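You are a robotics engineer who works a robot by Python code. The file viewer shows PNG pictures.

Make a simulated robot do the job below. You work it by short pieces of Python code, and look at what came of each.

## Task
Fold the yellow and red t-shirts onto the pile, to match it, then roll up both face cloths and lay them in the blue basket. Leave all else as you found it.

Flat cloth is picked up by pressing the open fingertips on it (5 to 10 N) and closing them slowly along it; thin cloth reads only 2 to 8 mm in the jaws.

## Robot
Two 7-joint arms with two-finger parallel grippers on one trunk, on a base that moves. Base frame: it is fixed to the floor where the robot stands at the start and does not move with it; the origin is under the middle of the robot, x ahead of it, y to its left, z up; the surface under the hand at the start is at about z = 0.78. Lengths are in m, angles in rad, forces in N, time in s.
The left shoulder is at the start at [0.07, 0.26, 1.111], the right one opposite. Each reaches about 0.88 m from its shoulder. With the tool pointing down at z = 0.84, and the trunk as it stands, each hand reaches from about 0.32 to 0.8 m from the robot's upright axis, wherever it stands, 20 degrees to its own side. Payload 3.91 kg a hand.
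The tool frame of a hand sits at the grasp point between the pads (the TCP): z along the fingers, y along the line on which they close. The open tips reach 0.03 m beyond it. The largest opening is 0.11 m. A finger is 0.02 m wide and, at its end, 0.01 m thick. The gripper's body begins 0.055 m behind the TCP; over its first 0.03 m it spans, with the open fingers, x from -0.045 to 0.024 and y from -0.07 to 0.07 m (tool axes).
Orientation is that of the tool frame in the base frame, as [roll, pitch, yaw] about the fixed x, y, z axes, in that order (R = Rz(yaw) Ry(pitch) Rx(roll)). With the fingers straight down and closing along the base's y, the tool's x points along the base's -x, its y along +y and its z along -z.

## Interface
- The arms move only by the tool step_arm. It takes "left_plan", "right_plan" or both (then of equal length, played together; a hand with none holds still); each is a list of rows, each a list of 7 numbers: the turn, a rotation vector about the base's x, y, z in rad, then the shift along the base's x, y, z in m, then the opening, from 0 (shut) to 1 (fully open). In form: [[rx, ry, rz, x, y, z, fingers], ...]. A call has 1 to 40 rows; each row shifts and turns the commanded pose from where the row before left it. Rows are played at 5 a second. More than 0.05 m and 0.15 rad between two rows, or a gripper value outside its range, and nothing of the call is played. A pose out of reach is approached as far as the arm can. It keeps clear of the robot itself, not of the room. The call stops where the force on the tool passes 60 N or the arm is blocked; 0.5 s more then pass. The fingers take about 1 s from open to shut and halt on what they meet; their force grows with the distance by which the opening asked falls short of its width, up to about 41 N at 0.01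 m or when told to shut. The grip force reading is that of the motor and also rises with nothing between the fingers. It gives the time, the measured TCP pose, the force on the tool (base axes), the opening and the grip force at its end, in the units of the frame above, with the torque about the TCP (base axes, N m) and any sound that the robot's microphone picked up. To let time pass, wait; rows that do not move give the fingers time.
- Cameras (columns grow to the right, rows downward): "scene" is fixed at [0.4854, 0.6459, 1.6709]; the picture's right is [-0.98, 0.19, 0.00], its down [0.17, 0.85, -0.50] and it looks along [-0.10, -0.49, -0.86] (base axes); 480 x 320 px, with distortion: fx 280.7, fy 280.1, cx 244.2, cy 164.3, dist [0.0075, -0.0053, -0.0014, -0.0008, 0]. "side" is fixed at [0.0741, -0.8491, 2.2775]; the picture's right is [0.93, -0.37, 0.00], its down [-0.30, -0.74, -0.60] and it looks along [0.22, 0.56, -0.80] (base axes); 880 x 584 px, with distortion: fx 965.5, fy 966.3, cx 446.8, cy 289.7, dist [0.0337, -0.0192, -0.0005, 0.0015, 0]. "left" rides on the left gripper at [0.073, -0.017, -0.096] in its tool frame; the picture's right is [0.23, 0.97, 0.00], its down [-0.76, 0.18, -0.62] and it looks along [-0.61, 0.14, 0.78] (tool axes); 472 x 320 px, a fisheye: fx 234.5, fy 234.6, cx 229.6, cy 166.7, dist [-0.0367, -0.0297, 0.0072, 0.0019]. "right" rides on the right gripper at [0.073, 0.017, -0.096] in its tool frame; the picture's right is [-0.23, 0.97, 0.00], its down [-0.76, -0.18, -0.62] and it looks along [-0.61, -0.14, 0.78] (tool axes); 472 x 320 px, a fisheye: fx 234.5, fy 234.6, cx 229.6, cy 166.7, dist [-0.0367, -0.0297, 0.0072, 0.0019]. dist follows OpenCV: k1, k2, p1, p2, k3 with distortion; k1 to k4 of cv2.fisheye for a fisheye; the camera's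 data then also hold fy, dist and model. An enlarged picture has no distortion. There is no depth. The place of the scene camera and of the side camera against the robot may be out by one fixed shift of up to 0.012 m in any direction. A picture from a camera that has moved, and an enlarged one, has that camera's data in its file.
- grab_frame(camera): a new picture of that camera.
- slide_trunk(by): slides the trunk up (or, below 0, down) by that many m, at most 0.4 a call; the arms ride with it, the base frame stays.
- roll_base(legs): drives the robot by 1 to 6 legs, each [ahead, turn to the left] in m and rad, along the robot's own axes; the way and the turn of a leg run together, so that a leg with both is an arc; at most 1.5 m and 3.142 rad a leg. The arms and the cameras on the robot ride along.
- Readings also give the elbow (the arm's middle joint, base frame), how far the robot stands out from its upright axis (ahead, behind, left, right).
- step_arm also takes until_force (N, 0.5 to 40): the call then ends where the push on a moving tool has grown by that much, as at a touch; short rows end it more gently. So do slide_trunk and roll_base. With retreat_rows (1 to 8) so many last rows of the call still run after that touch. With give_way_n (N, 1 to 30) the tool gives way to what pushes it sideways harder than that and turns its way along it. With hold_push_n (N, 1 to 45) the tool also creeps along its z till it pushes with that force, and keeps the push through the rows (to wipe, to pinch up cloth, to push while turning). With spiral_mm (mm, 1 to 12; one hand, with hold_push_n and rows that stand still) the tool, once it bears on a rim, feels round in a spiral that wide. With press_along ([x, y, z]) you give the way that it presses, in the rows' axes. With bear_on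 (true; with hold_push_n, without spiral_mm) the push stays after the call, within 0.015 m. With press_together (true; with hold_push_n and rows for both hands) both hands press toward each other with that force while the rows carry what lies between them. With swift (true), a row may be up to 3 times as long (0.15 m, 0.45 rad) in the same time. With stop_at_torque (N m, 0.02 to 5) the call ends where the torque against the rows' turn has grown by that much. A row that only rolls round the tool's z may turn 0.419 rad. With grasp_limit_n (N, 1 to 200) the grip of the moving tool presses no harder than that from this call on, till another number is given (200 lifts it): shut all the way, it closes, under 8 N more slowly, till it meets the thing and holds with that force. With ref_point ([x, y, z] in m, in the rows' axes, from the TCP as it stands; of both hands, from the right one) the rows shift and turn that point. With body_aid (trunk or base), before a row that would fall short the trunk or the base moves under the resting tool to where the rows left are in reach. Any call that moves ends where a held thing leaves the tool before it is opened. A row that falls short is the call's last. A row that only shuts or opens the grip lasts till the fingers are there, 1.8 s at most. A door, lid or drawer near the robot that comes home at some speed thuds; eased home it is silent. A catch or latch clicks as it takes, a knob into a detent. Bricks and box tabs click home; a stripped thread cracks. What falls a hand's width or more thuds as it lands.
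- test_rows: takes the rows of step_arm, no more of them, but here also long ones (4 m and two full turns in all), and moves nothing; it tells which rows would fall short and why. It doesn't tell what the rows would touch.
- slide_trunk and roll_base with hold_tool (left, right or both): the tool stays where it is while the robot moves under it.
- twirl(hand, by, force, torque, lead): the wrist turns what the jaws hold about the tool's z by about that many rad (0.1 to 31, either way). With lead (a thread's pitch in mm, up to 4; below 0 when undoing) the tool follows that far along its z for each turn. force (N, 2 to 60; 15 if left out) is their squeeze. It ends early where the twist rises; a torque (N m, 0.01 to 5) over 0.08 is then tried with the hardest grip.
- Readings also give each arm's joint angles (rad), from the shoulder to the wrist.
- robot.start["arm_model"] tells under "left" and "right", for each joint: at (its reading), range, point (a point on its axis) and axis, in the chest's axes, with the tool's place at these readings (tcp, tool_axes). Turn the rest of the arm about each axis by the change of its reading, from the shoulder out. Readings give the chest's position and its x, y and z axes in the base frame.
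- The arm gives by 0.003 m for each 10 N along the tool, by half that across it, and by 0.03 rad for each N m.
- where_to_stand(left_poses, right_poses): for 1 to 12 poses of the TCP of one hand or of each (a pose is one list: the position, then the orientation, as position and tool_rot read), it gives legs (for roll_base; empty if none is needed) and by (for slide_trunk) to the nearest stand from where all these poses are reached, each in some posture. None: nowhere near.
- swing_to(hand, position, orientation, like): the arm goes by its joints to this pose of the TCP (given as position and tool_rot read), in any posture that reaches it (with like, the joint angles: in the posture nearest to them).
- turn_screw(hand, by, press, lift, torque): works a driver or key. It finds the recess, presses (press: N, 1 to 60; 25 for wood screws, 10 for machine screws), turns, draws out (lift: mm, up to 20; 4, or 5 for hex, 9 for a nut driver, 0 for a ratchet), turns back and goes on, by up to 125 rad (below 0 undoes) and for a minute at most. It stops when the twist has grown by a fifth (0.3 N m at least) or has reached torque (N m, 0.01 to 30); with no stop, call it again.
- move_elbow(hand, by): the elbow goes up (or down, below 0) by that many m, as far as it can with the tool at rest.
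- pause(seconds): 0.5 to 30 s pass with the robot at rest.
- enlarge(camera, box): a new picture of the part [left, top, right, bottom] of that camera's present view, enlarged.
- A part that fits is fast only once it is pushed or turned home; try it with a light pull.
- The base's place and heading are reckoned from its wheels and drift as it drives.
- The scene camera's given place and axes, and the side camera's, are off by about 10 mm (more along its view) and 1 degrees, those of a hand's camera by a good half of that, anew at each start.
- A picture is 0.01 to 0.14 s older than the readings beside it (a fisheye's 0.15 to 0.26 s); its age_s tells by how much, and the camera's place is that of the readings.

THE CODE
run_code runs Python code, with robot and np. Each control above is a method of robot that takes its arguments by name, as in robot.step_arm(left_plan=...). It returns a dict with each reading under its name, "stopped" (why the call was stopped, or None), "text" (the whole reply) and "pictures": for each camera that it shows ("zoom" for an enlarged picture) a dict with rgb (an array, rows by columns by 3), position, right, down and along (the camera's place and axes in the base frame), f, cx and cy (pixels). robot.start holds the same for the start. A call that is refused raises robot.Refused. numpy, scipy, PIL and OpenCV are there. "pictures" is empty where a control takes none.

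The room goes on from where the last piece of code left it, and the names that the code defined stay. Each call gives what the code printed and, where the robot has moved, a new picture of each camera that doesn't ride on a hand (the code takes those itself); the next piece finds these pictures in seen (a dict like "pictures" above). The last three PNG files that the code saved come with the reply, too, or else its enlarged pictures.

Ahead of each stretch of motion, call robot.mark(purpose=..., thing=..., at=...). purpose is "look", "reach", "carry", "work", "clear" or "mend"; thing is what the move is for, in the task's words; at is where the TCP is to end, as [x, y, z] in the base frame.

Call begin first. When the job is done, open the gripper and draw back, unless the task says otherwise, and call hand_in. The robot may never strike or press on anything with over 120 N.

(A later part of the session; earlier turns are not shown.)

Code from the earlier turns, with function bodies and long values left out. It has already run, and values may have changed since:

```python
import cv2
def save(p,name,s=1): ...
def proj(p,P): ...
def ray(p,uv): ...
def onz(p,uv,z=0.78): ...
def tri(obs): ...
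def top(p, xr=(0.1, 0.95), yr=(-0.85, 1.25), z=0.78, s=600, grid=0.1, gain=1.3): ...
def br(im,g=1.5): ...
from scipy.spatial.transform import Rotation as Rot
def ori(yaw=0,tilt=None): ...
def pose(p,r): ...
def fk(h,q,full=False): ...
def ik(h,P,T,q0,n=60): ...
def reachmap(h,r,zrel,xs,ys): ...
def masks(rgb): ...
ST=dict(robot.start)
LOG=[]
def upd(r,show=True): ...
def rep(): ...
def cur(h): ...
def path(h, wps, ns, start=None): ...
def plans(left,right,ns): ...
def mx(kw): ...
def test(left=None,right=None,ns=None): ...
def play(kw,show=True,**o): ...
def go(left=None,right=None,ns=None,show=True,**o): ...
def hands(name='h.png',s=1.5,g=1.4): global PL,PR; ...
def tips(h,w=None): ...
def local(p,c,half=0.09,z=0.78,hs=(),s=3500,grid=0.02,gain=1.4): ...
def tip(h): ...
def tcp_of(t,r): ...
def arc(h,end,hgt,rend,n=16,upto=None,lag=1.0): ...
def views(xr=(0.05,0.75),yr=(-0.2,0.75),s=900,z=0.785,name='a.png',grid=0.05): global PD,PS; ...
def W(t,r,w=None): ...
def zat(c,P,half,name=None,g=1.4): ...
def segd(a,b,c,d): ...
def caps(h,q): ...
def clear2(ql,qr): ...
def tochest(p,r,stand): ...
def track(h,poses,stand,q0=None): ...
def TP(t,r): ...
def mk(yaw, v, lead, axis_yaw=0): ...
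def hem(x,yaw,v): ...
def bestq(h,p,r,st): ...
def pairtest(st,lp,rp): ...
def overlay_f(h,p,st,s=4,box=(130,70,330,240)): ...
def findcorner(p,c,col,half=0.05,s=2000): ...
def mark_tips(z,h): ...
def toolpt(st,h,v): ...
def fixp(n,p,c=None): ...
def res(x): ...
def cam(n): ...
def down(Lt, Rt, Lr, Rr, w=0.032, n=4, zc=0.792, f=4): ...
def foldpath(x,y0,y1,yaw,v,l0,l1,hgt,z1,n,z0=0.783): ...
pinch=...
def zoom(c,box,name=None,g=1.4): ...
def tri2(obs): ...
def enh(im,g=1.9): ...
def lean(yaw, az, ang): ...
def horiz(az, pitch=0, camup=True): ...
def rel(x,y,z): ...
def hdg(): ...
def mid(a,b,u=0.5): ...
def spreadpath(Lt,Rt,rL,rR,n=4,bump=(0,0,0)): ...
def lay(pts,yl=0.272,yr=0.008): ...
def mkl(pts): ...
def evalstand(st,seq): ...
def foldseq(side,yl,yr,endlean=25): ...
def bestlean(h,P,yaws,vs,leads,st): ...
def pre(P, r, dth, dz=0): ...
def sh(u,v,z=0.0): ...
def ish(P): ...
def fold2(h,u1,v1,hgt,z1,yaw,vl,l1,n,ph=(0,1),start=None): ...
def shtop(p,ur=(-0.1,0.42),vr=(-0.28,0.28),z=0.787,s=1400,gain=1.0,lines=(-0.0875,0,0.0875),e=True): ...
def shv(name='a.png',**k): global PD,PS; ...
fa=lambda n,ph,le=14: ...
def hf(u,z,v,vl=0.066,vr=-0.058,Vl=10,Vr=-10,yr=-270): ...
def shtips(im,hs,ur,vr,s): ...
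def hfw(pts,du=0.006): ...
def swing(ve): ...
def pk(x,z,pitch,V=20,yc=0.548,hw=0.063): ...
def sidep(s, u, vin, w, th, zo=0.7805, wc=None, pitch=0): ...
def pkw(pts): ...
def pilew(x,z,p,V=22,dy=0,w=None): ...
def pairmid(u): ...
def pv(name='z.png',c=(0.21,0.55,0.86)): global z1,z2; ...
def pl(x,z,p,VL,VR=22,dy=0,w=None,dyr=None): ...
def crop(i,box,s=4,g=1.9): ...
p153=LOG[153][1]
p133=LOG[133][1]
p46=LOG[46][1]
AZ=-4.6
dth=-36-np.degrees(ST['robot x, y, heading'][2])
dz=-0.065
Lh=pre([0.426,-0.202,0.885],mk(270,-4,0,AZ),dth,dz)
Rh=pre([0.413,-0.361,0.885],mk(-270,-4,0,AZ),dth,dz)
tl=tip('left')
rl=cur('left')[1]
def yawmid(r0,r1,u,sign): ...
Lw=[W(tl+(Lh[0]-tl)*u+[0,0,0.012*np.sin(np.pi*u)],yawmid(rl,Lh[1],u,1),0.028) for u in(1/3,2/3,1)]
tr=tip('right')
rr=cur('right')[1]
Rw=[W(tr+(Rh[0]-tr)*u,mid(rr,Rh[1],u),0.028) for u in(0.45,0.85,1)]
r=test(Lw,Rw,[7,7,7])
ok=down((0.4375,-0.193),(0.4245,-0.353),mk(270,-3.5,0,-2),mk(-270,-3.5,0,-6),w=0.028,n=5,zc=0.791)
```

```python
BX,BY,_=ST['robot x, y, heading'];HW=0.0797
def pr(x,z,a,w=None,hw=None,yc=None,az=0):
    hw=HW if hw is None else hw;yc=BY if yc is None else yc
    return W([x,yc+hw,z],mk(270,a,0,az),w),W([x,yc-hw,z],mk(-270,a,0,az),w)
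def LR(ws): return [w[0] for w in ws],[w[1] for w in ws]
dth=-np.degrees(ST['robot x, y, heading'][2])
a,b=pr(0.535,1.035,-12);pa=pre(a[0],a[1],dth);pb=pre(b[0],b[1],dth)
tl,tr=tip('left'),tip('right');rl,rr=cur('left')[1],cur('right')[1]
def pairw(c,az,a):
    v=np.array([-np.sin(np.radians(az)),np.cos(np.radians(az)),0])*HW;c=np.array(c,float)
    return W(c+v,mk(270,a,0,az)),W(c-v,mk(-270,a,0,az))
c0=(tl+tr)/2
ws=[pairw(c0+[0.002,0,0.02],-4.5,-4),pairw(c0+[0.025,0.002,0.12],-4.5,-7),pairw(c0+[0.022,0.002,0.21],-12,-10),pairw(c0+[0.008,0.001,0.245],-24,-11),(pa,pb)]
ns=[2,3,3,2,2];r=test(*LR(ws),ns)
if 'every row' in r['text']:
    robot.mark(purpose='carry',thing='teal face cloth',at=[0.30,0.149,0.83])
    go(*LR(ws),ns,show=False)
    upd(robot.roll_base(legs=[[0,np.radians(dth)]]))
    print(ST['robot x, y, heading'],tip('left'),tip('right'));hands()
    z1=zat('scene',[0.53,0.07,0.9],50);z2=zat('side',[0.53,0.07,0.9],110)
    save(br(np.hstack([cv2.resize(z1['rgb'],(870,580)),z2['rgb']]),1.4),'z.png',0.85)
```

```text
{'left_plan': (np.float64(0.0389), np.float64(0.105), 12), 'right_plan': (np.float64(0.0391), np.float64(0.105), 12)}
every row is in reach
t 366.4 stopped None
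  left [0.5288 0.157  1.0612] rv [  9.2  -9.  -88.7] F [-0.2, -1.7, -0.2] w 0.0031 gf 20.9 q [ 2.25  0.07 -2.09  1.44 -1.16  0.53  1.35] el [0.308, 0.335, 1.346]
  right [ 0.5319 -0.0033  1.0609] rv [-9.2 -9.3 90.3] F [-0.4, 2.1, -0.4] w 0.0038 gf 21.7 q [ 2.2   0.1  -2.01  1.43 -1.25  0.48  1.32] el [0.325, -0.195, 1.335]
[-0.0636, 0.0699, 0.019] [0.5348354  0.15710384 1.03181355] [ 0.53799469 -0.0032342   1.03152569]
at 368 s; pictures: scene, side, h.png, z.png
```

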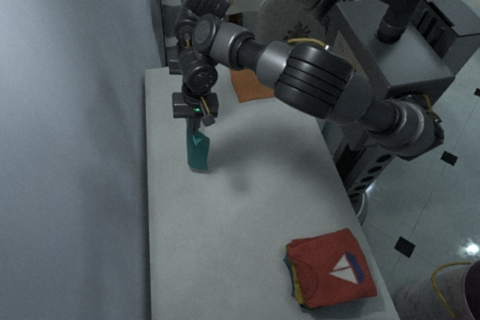

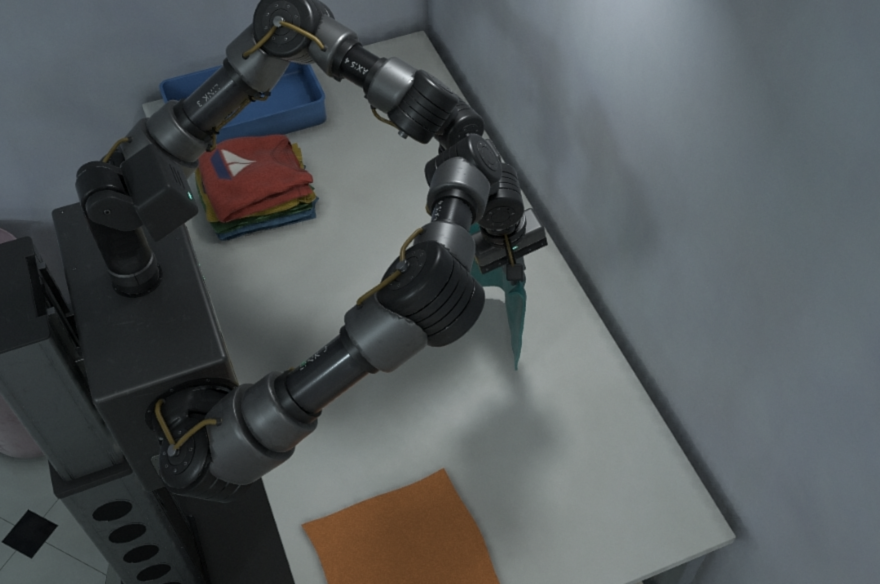

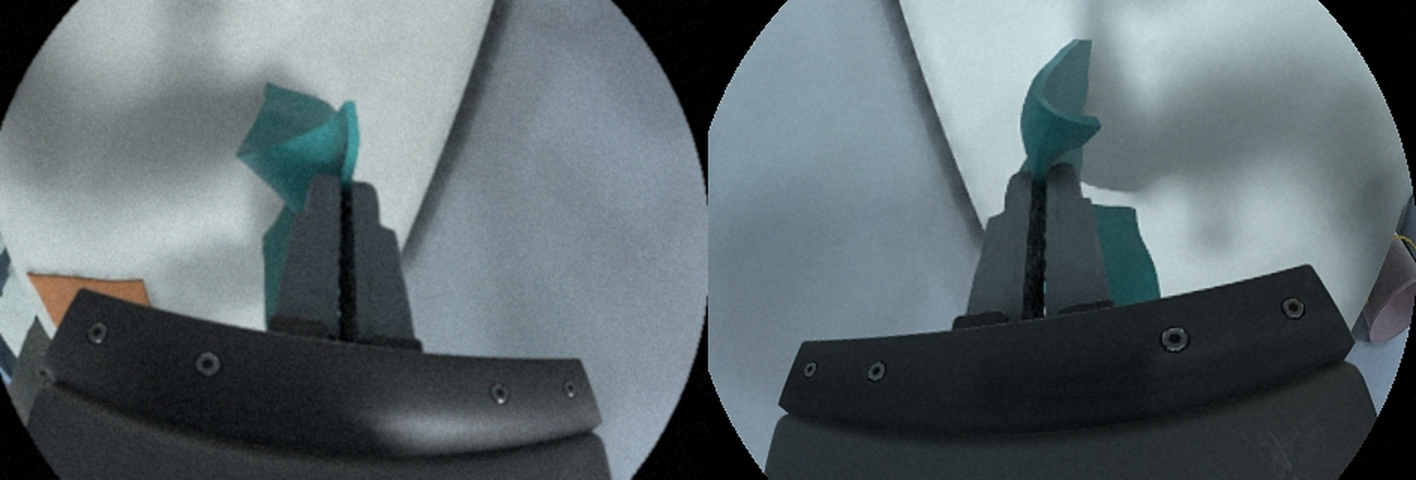

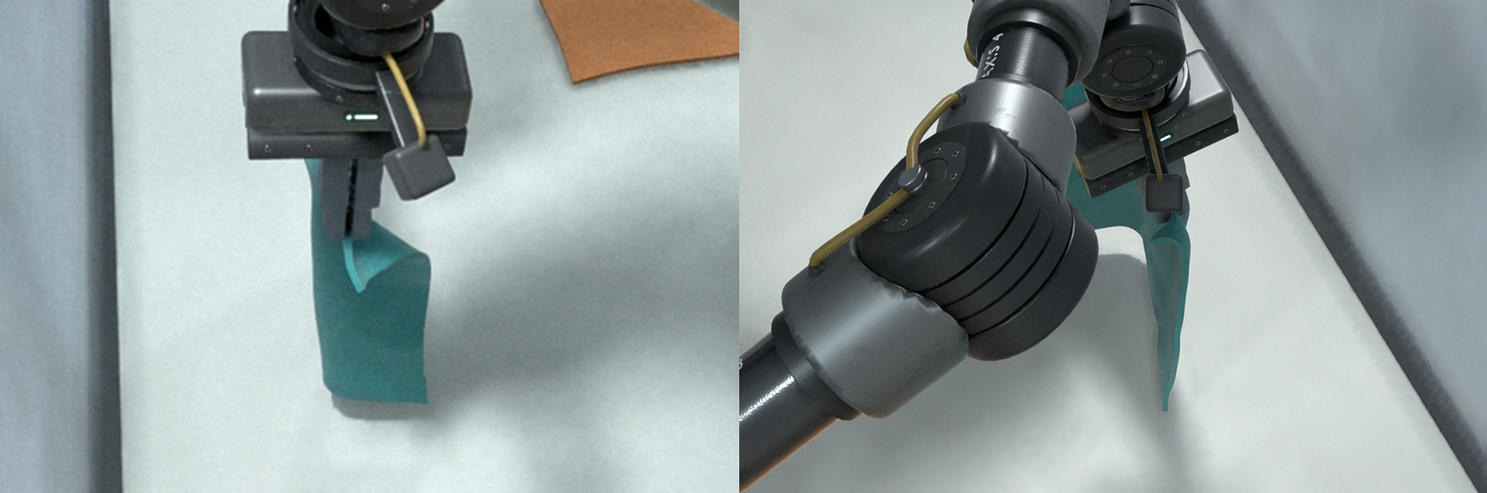

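```python
YC=0.074
def pr(x,z,a,w=None,hw=None): 
    hw=HW if hw is None else hw
    return W([x,YC+hw,z],mk(270,a,0,0),w),W([x,YC-hw,z],mk(-270,a,0,0),w)
for x0 in(0.28,0.30,0.32):
    pts=[(0.42,1.04,-2),(x0+0.01,1.04,10),(x0+0.005,1.018,14),(x0+0.052,0.975,14),(x0+0.118,0.915,12),(x0+0.18,0.86,9),(x0+0.232,0.817,6),(x0+0.25,0.802,4)]
    ws=[pr(*p) for p in pts];ns=[4,4,1,2,2,2,2,2]
    r=test(*LR(ws),ns)
    if 'every row' in r['text']: break
print(x0)
def cv(c=None,half=(45,95),name='z.png'):
    global z1,z2
    c=[0.42,YC,0.80] if c is None else c
    z1=zat('scene',c,half[0]);z2=zat('side',c,half[1])
    save(br(np.hstack([cv2.resize(z1['rgb'],(870,580),interpolation=cv2.INTER_CUBIC),z2['rgb']]),1.4),name,0.85)
if 'every row' in r['text']:
    robot.mark(purpose='carry',thing='teal face cloth',at=list(ws[-1][0][0]))
    go(*LR(ws),ns);hands();cv()
```

```text
{'left_plan': (np.float64(0.0455), np.float64(0.07), 19), 'right_plan': (np.float64(0.0455), np.float64(0.07), 19)}
every row is in reach
0.28
t 372.6 stopped None
  left [0.5321 0.1529 0.832 ] rv [ -3.1   3.4 -90.1] F [-0.5, -0.4, 0.1] w 0.0031 gf 20.9 q [ 1.8  -0.04 -2.24  1.18 -1.04  0.52  1.24] el [0.374, 0.3, 1.188]
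  right [ 0.5319 -0.006   0.8318] rv [ 3.4  3.2 89.9] F [0.0, 1.5, 0.4] w 0.0038 gf 22.0 q [ 1.81  0.01 -2.23  1.24 -1.03  0.5   1.28] el [0.384, -0.162, 1.191]
["left joints allow a turn about the tool's z of: [4.363, -1.92]", "right joints allow a turn about the tool's z of: [1.92, -4.538]"]
at 373 s; pictures: scene, side, h.png, z.png
```

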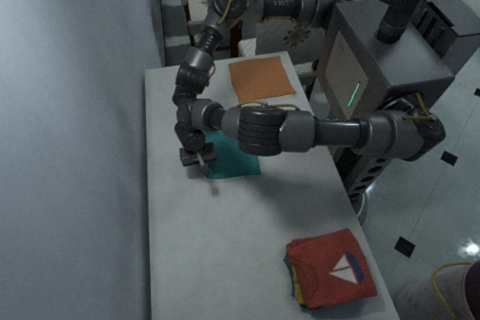

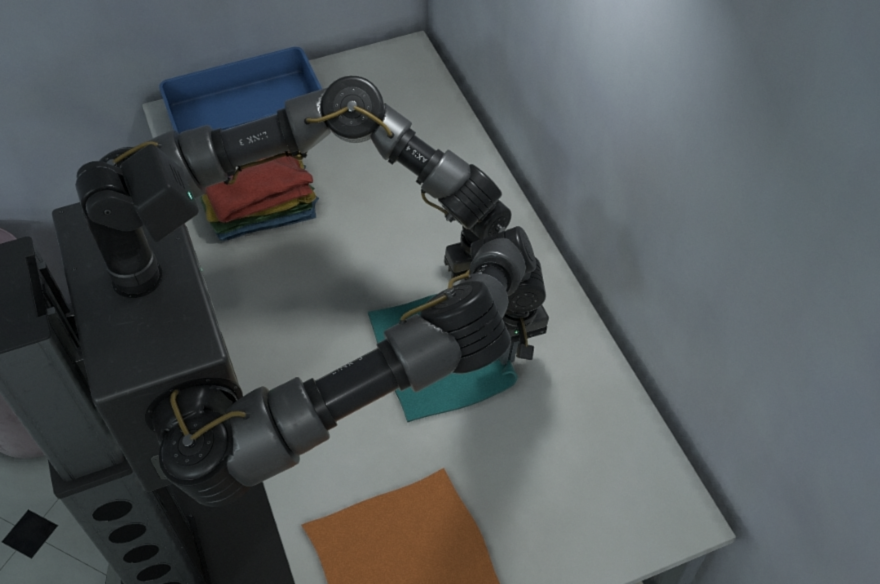

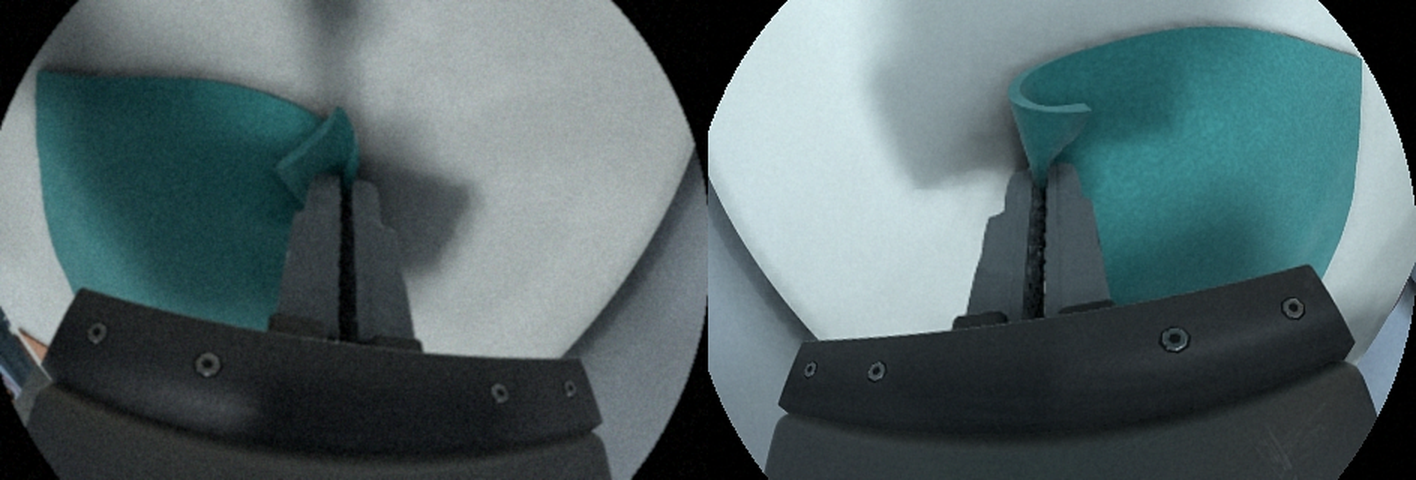

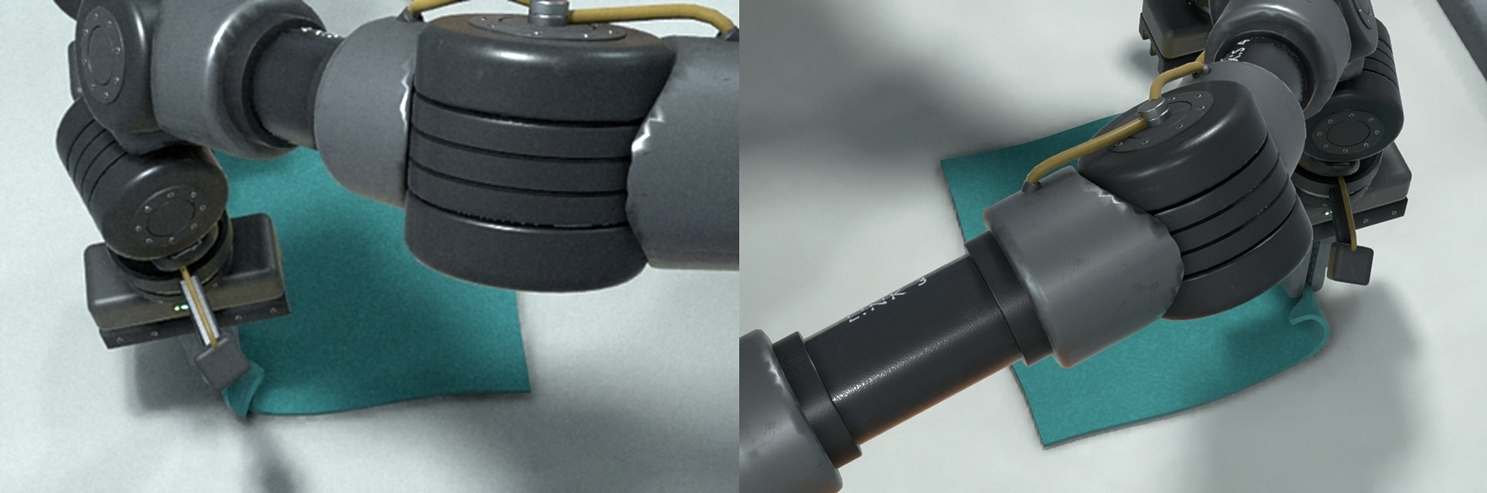

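```python
pts=[(0.527,0.812,-10),(0.517,0.816,-26),(0.506,0.810,-40),(0.499,0.803,-48),(0.494,0.8035,-48,0.016),(0.468,0.806,-48,0.018)]
ws=[pr(*p) for p in pts];ns=[2,2,2,2,2,2]
r=test(*LR(ws),ns)
if 'every row' in r['text']:
    robot.mark(purpose='work',thing='teal face cloth',at=list(ws[3][0][0]))
    go(*LR(ws[:4]),ns[:4]);hands();cv([0.47,YC,0.80])
```

```text
{'left_plan': (np.float64(0.0166), np.float64(0.14), 12), 'right_plan': (np.float64(0.0166), np.float64(0.14), 12)}
left hand would fall short: row 8, 11, 12 (row 8: the arm would meet the other arm; short by 0.004 m and 0.052 rad; another posture of the arm reaches the last pose; with body_aid the robot looks for a place from which the rows are in reach)
at 373 s; pictures: scene, side
```

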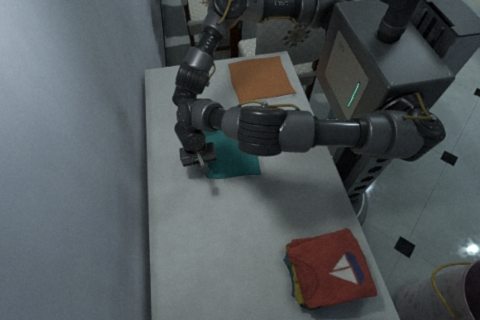

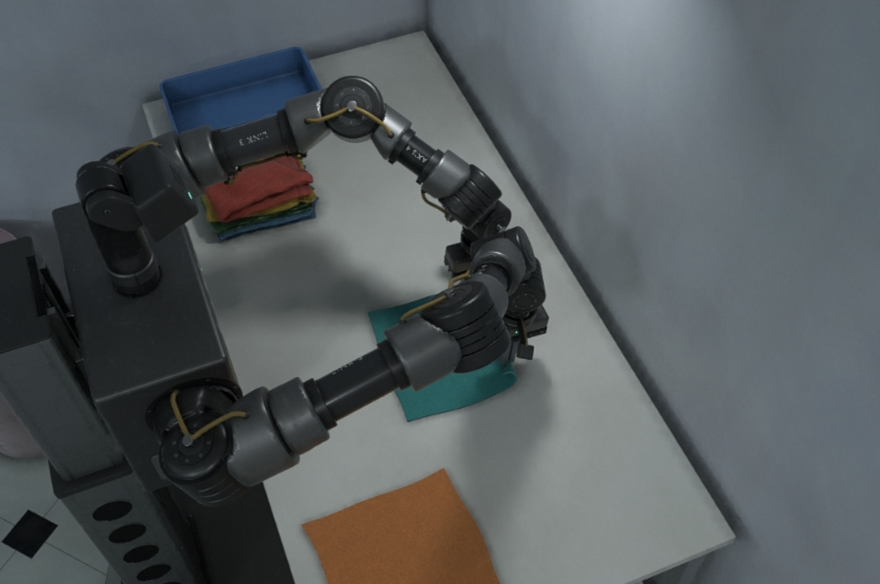

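```python
def rr_(s,a,V): return Rot.from_euler('y',a,degrees=True)*Rot.from_euler('x',-s*V,degrees=True)*ori(270*s)
VV=6
def pr(x,z,a,w=None,hw=None,V=None,dx=0):
    hw=HW if hw is None else hw
    V=VV*min(1,max(0,-a/45)) if V is None else V
    return W([x+dx,YC+hw,z],rr_(1,a,V),w),W([x-dx,YC-hw,z],rr_(-1,a,V),w)
for VV in(4,7,10):
    ws=[pr(*p) for p in pts];r=test(*LR(ws),ns)
    if 'every row' in r['text']: break
print(VV)
if 'every row' in r['text']:
    robot.mark(purpose='work',thing='teal face cloth',at=list(ws[3][0][0]))
    go(*LR(ws[:4]),ns[:4]);hands();cv([0.47,YC,0.80])
```

```text
{'left_plan': (np.float64(0.0166), np.float64(0.14), 12), 'right_plan': (np.float64(0.0166), np.float64(0.14), 12)}
every row is in reach
4
t 374.7 stopped None
  left [0.4764 0.1558 0.8233] rv [ 34.5 -40.6 -85.7] F [-0.6, -0.2, 0.9] w 0.0029 gf 21.3 q [ 1.76  0.02 -2.24  2.04 -1.16 -0.91  2.01] el [0.377, 0.322, 1.174]
  right [ 0.477  -0.0074  0.823 ] rv [-35.1 -40.7  85.5] F [0.4, -0.7, -0.8] w 0.0038 gf 21.2 q [ 1.77  0.01 -2.26  2.05 -1.22 -0.91  2.11] el [0.386, -0.161, 1.174]
["left joints allow a turn about the tool's z of: [5.061, -1.047]", "right joints allow a turn about the tool's z of: [0.873, -5.236]"]
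at 375 s; pictures: scene, side, h.png, z.png
```

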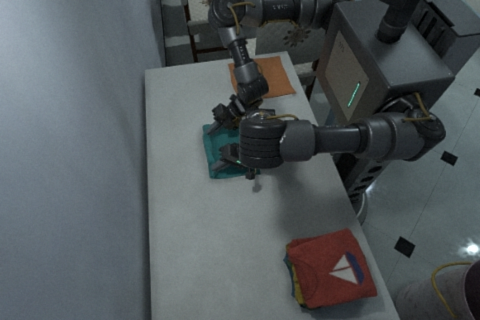

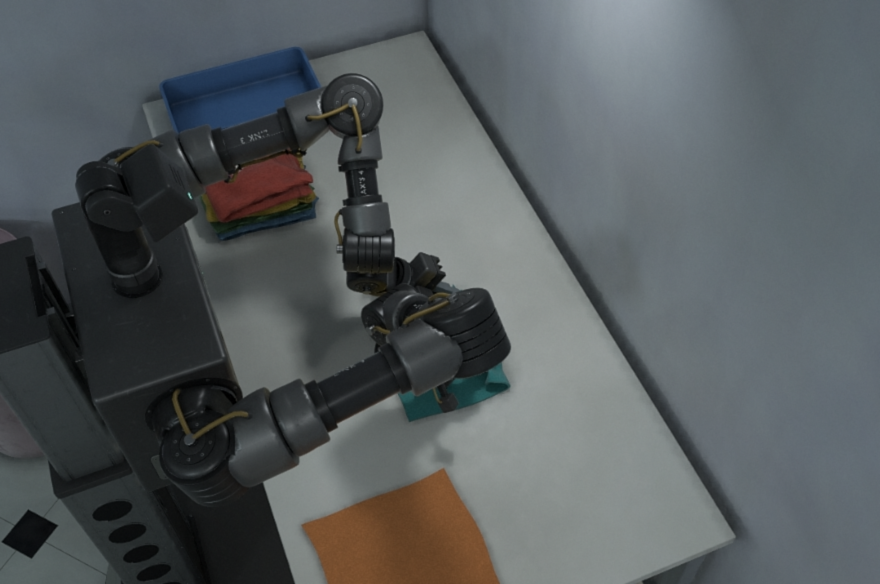

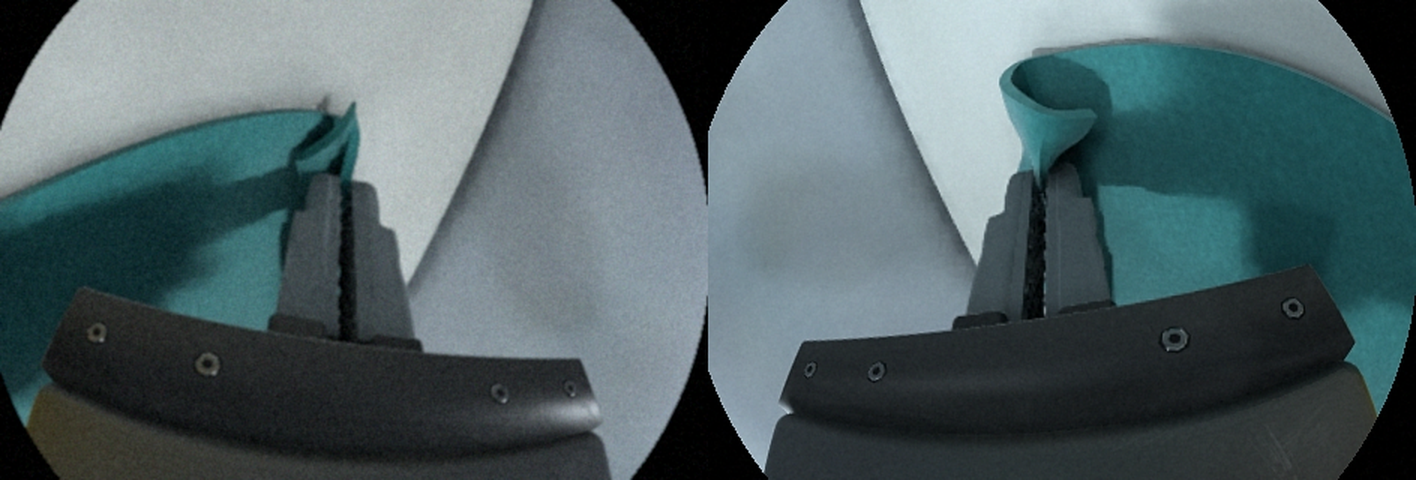

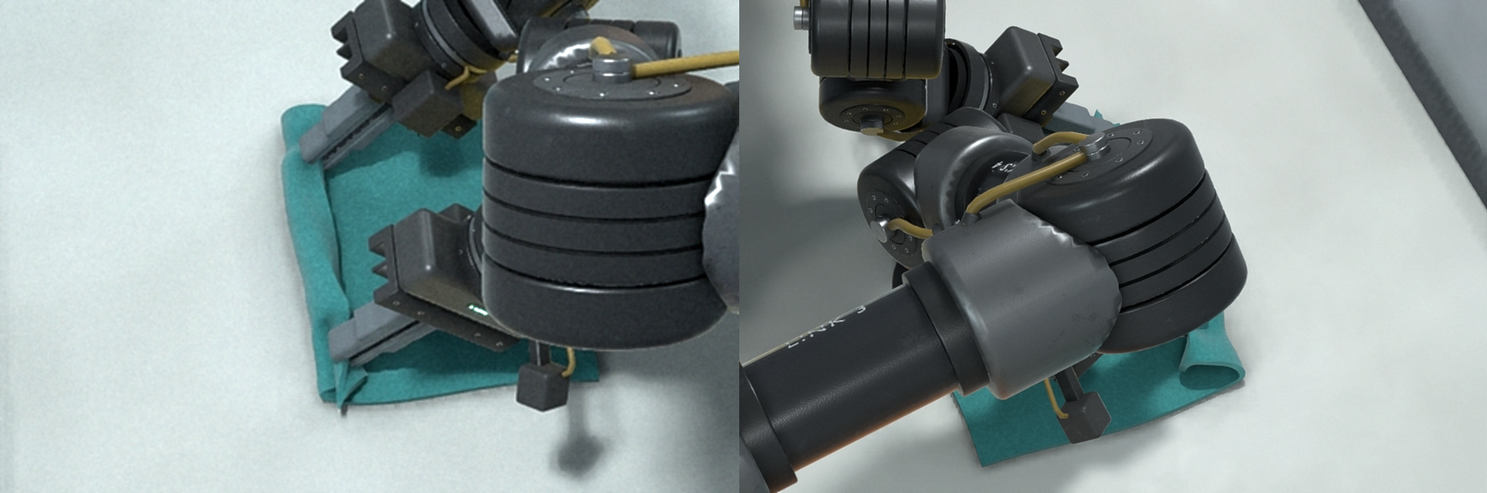

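```python
a=zoom('left',[170,45,270,145]);b=zat('scene',[0.49,0.17,0.80],27)
b2=cv2.resize(b['rgb'][60:260,140:340],(472,472),interpolation=cv2.INTER_CUBIC)
save(br(np.hstack([a['rgb'],b2]),2.0),'z.png',1.5)
```

```text
at 375 s; pictures: z.png
```

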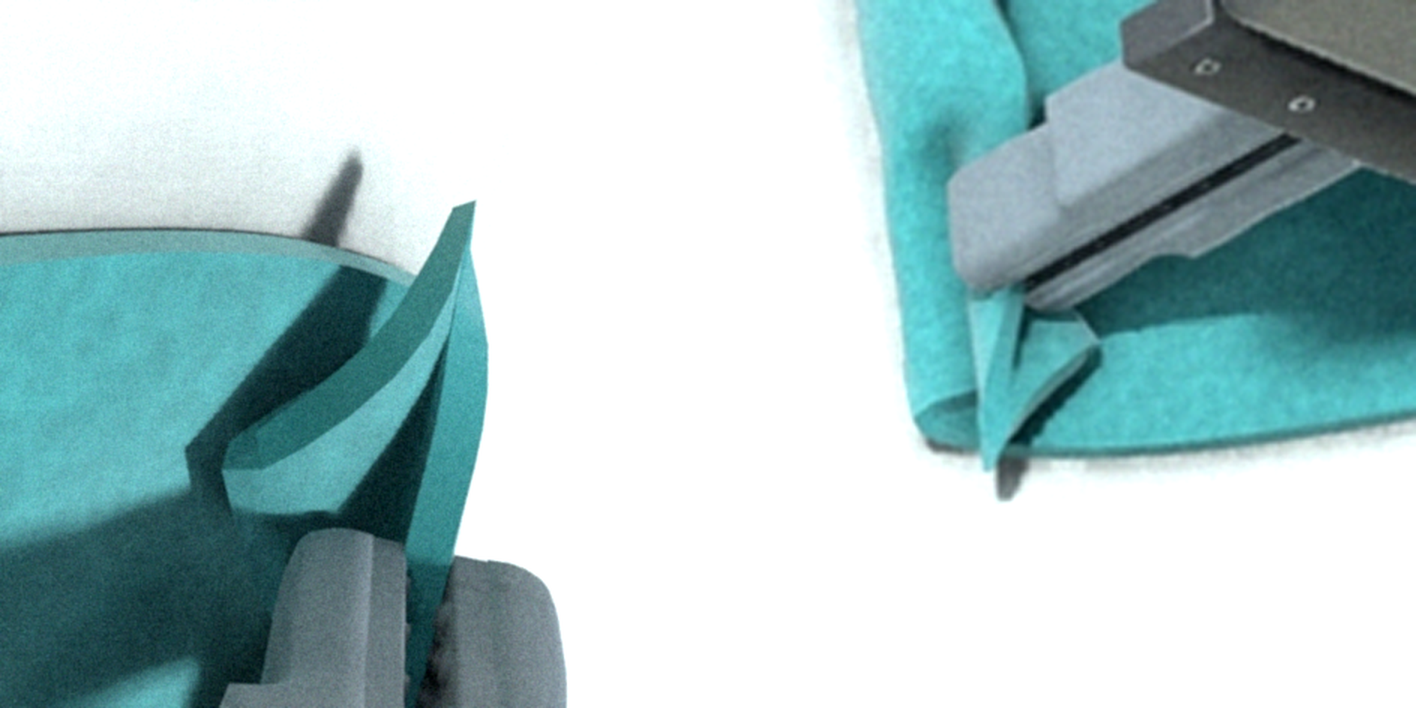

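```python
ws=[pr(0.494,0.802,-48,dx=-0.002),pr(0.490,0.8025,-48,0.016,dx=-0.002),pr(0.464,0.806,-48,0.018),pr(0.468,0.828,-34,0.03),pr(0.50,0.84,-5,0.05),pr(0.505,0.838,8,0.054)]
ns=[1,2,2,2,4,2]
r=test(*LR(ws),ns)
def rv(xc=0.47,name='l.png',z=0.79):
    save(np.hstack([local(PL,(xc,YC+0.07),0.085,z,['left'],s=3800,gain=1.7),local(PR,(xc,YC-0.07),0.085,z,['right'],s=3800,gain=1.5)]),name)
if 'every row' in r['text']:
    go(*LR(ws),ns);hands();cv([0.47,YC,0.80]);rv()
```

```text
{'left_plan': (np.float64(0.0157), np.float64(0.127), 13), 'right_plan': (np.float64(0.0157), np.float64(0.127), 13)}
every row is in reach
t 378.0 stopped None
  left [0.5094 0.1538 0.8678] rv [ -6.3   6.1 -90. ] F [-0.8, 1.0, 0.0] w 0.054 gf 0.0 q [ 1.84  0.01 -2.13  1.24 -1.17  0.56  1.21] el [0.372, 0.315, 1.206]
  right [ 0.5099 -0.0068  0.868 ] rv [ 6.9  6.5 89.9] F [0.4, -0.2, 0.5] w 0.0536 gf 0.0 q [ 1.86  0.04 -2.17  1.3  -1.11  0.58  1.28] el [0.379, -0.171, 1.214]
["left joints allow a turn about the tool's z of: [4.538, -1.92]", "right joints allow a turn about the tool's z of: [1.92, -4.538]"]
at 378 s; pictures: scene, side, h.png, z.png, l.png
```

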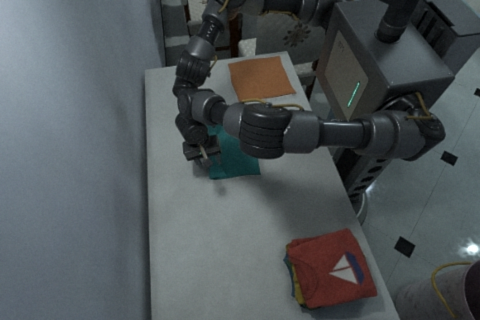

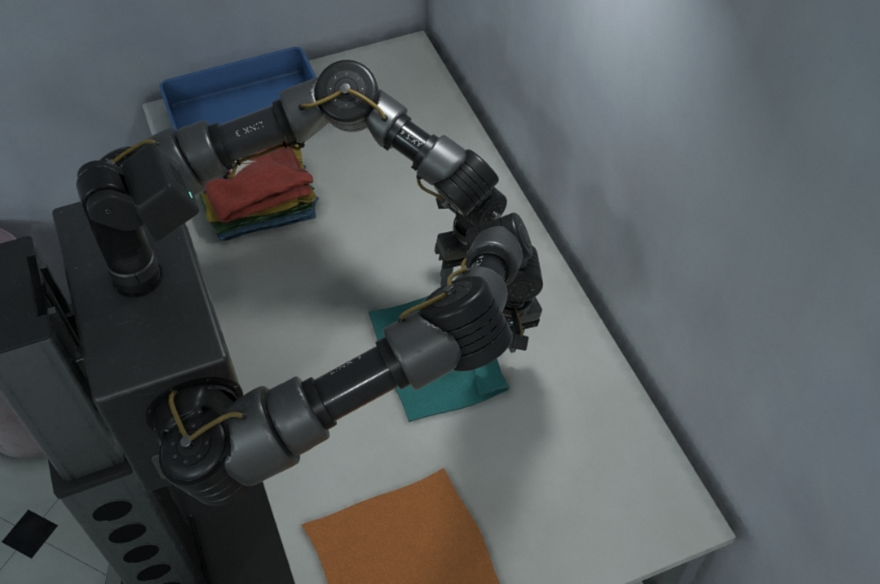

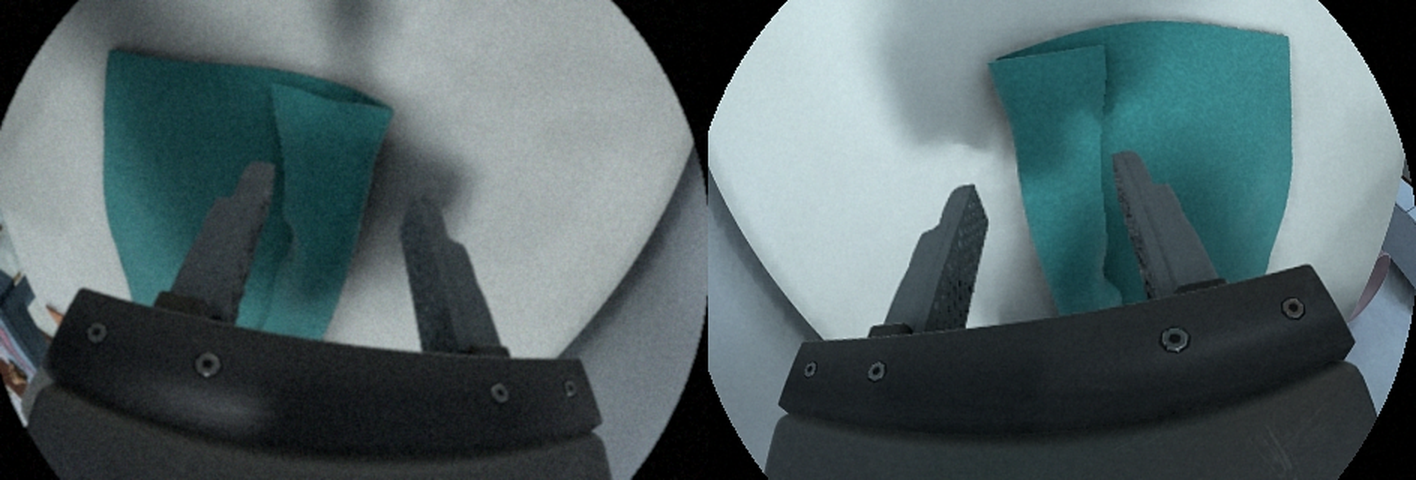

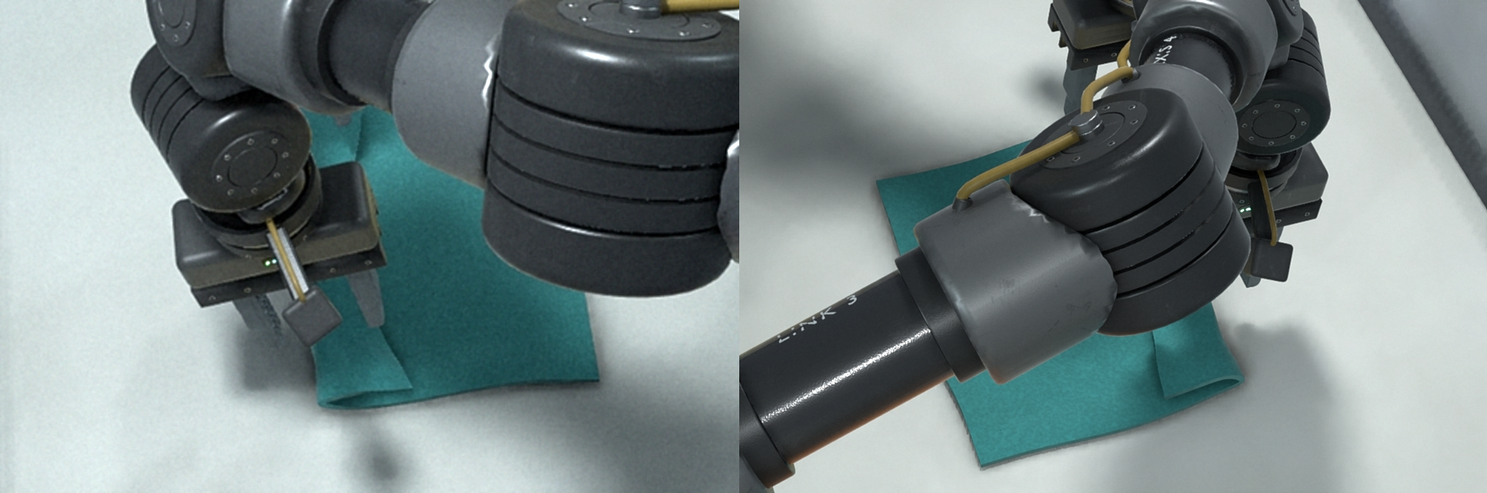

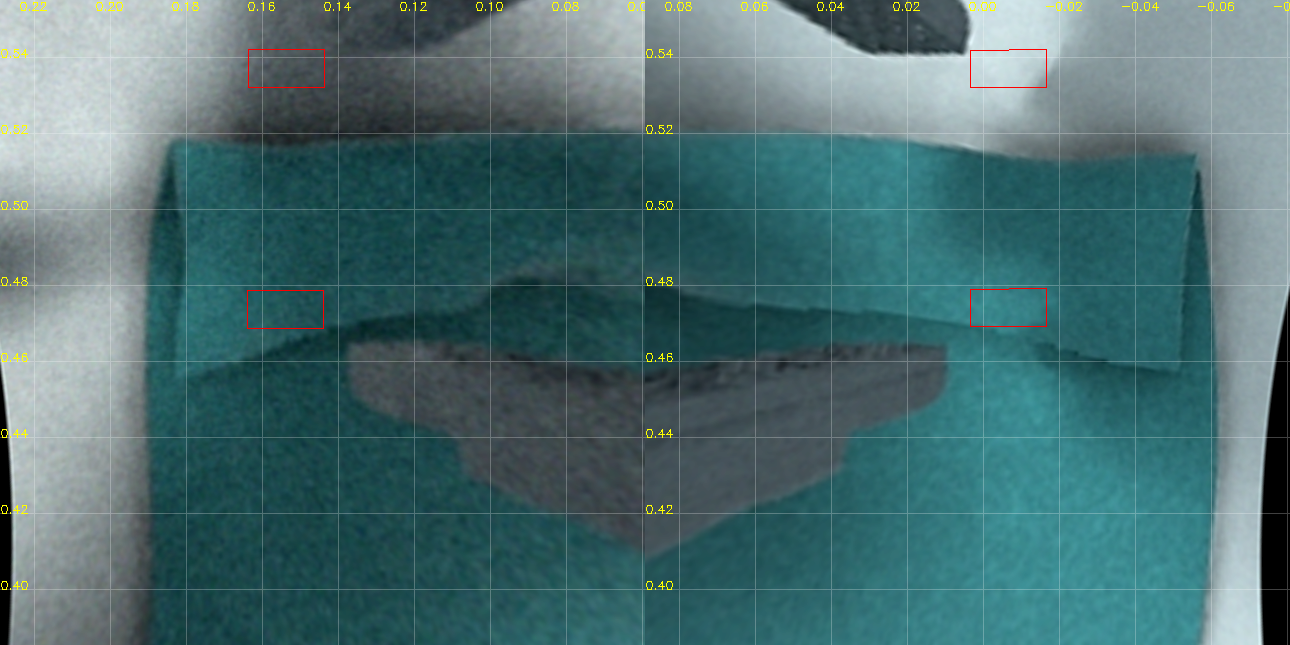

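```python
YC=0.066;HW=0.077;VV=5
def jaw(xf,w,a,zr=0.780,wc=None,dx=0):
    # xf: inner face of the front (robot-side) finger; zr: lowest corner of the rear finger; a>0
    t=np.radians(a);return pr(xf+w/2*np.cos(t),zr+(w/2+0.01)*np.sin(t),a,w if wc is None else wc,dx=dx)
def closing(xf0,xf1,w0,we,a0,a1,n,zr=0.780,dx=0,wc_end=0):
    ws=[]
    for i in range(1,n+1):
        f=i/n;wc=w0+(wc_end-w0)*f;w=max(wc,we);g=(w0-w)/(w0-we)
        ws.append(jaw(xf0+(xf1-xf0)*g,w,a0+(a1-a0)*g*g,zr,wc,dx))
    return ws
ws=[jaw(0.490,0.036,9,0.80,dx=0.001),jaw(0.491,0.031,9,0.784,dx=0.001),jaw(0.491,0.031,9,0.7795,dx=0.001)]+closing(0.491,0.494,0.031,0.008,9,14,6,0.7795,0.001)
ws.append(ws[-1]);ns=[2,2,1]+[1]*6+[1]
r=test(*LR(ws),ns)
if 'every row' in r['text']:
    robot.mark(purpose='work',thing='teal face cloth',at=list(ws[-1][0][0]))
    go(*LR(ws),ns,grasp_limit_n=14);hands()
```

```text
{'left_plan': (np.float64(0.021), np.float64(0.031), 12), 'right_plan': (np.float64(0.0198), np.float64(0.031), 12)}
every row is in reach
t 382.0 stopped None
  left [0.5053 0.1428 0.8152] rv [-10.9  11.1 -89.3] F [-0.9, -0.4, 8.7] w 0.0079 gf 15.7 q [ 1.72 -0.1  -2.23  1.04 -1.15  0.68  1.13] el [0.376, 0.277, 1.16]
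  right [ 0.5023 -0.0108  0.8147] rv [10.9 10.7 89.4] F [-0.6, 1.0, 7.3] w 0.0086 gf 15.5 q [ 1.74  0.   -2.22  1.17 -1.11  0.63  1.21] el [0.387, -0.157, 1.17]
["left joints allow a turn about the tool's z of: [4.363, -2.094]", "right joints allow a turn about the tool's z of: [1.92, -4.363]"]
at 382 s; pictures: scene, side, h.png
```

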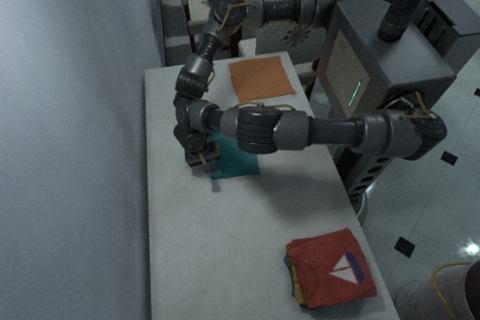

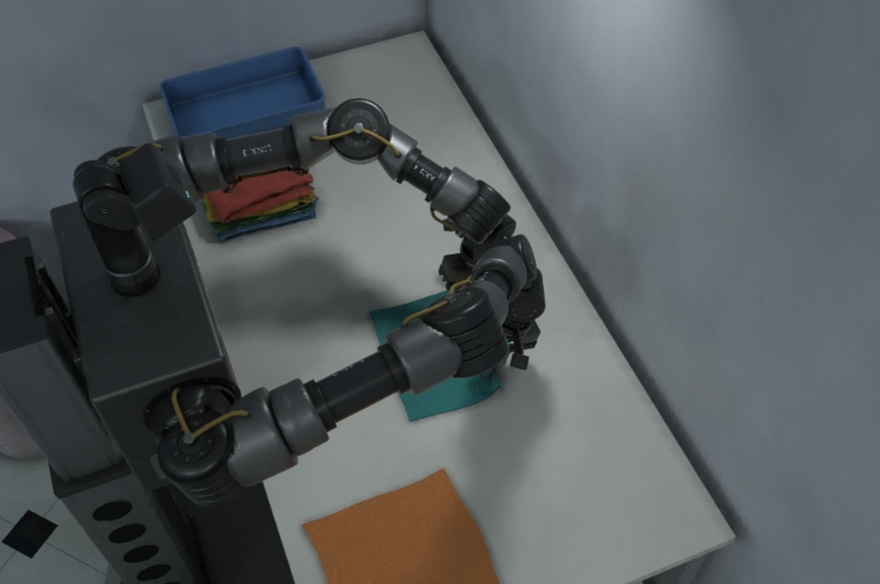

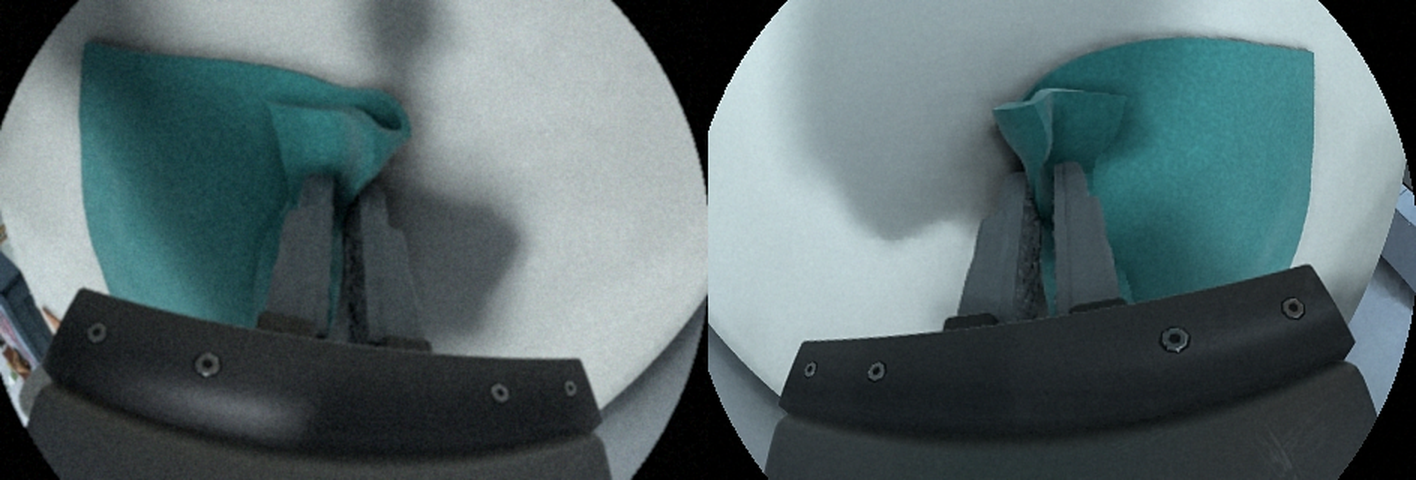

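```python
ws=[pr(0.497,0.795,4),pr(0.494,0.806,-12),pr(0.488,0.811,-28),pr(0.482,0.808,-41),pr(0.478,0.804,-48)];ns=[2,2,2,2,1]
r=test(*LR(ws),ns)
def ends(name='e.png',g=1.7):
    a=zoom('left',[140,20,300,180]);b=zoom('right',[150,10,310,170]);save(br(np.hstack([a['rgb'],b['rgb']]),g),name,1.3)
if 'every row' in r['text']:
    go(*LR(ws),ns);hands();cv([0.46,YC,0.80],half=(36,80))
```

```text
{'left_plan': (np.float64(0.0093), np.float64(0.14), 9), 'right_plan': (np.float64(0.0093), np.float64(0.14), 9)}
every row is in reach
t 384.3 stopped None
  left [0.4559 0.146  0.8211] rv [ 34.1 -41.4 -86.2] F [-0.5, -0.7, 0.6] w 0.0049 gf 13.5 q [ 1.76 -0.05 -2.27  2.08 -1.23 -0.93  2.16] el [0.376, 0.296, 1.174]
  right [ 0.4566 -0.013   0.8215] rv [-34.3 -41.5  86.3] F [0.2, 0.4, -0.5] w 0.0052 gf 13.8 q [ 1.78 -0.04 -2.31  2.13 -1.26 -0.95  2.25] el [0.384, -0.146, 1.179]
["left joints allow a turn about the tool's z of: [5.236, -0.873]", "right joints allow a turn about the tool's z of: [0.698, -5.236]"]
at 384 s; pictures: scene, side, h.png, z.png
```

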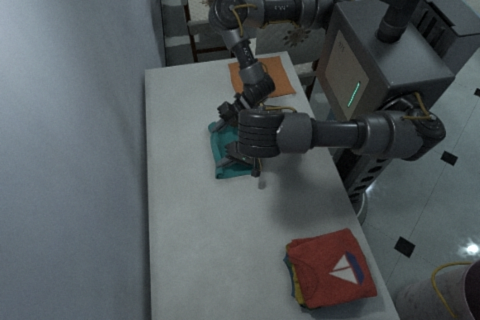

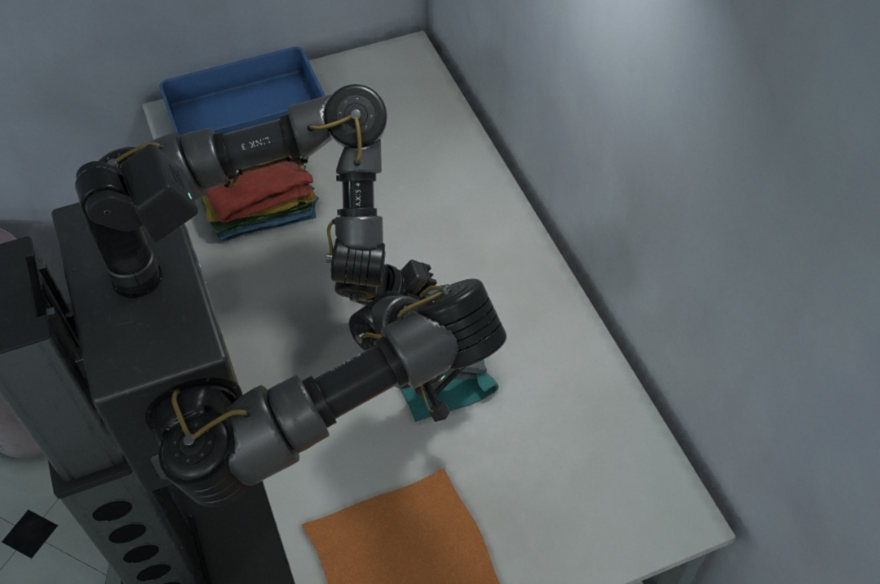

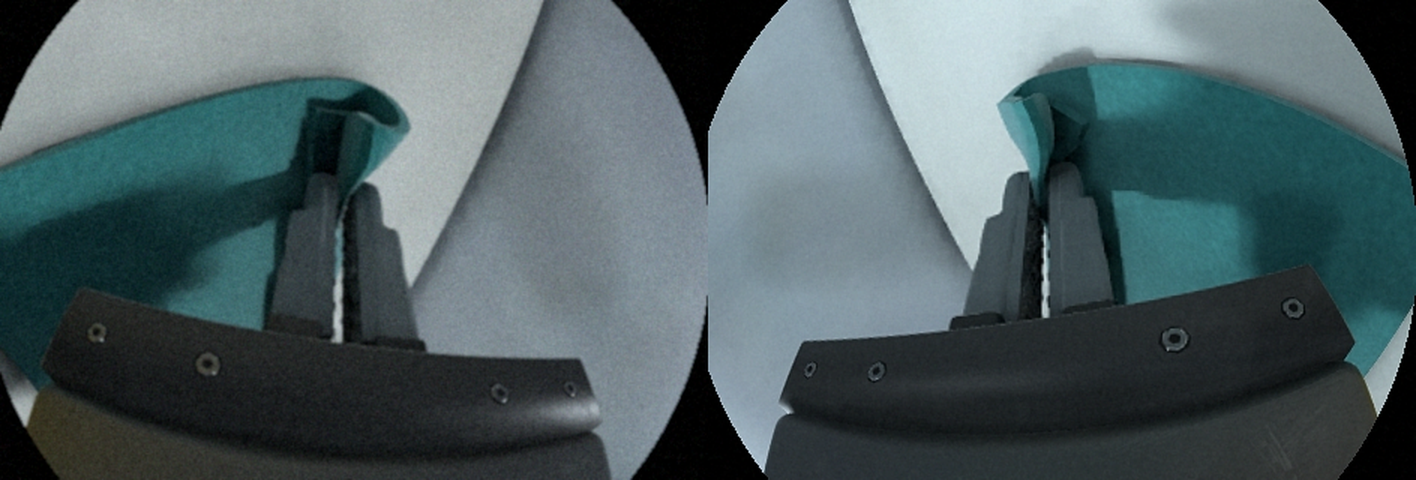

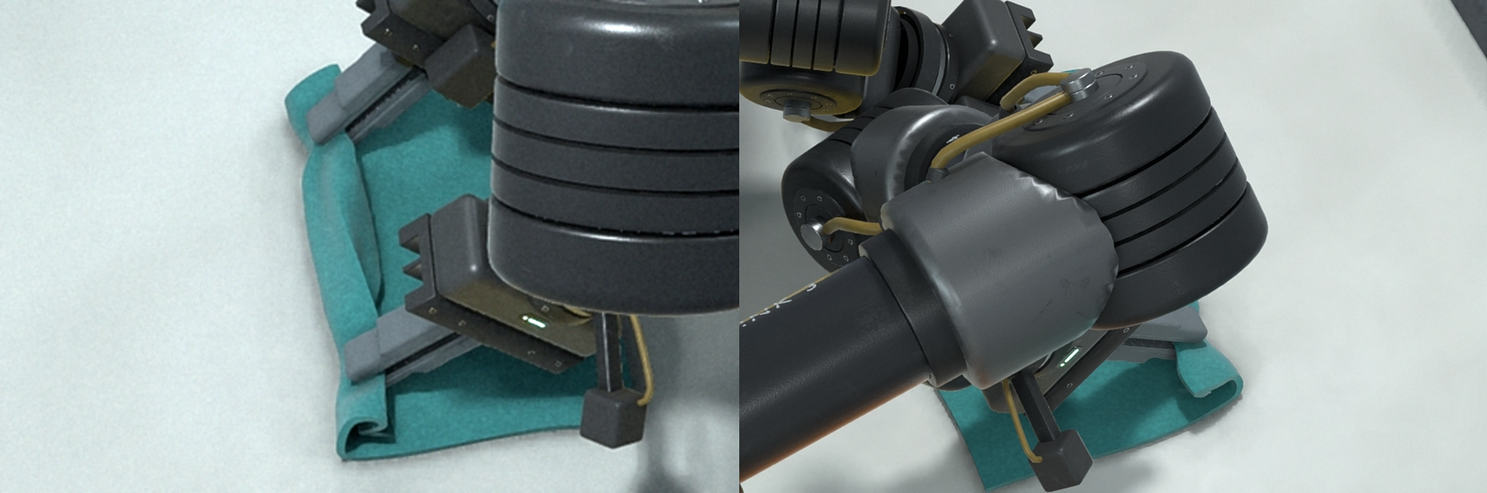

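```python
a=zoom('left',[185,40,290,145]);b=zoom('right',[175,30,280,135])
c=zat('scene',[0.47,0.18,0.80],27);d=zat('side',[0.47,-0.05,0.80],49)
c2=cv2.resize(c['rgb'][90:230,170:310],(472,472),interpolation=cv2.INTER_CUBIC);d2=cv2.resize(d['rgb'][140:440,290:590],(472,472),interpolation=cv2.INTER_CUBIC)
def gam(im,g=0.6): return (255*(im/255.)**g).astype(np.uint8)
save(gam(np.vstack([np.hstack([a['rgb'],b['rgb']]),np.hstack([c2,d2])])),'z.png',1.25)
```

```text
at 384 s; pictures: z.png
```

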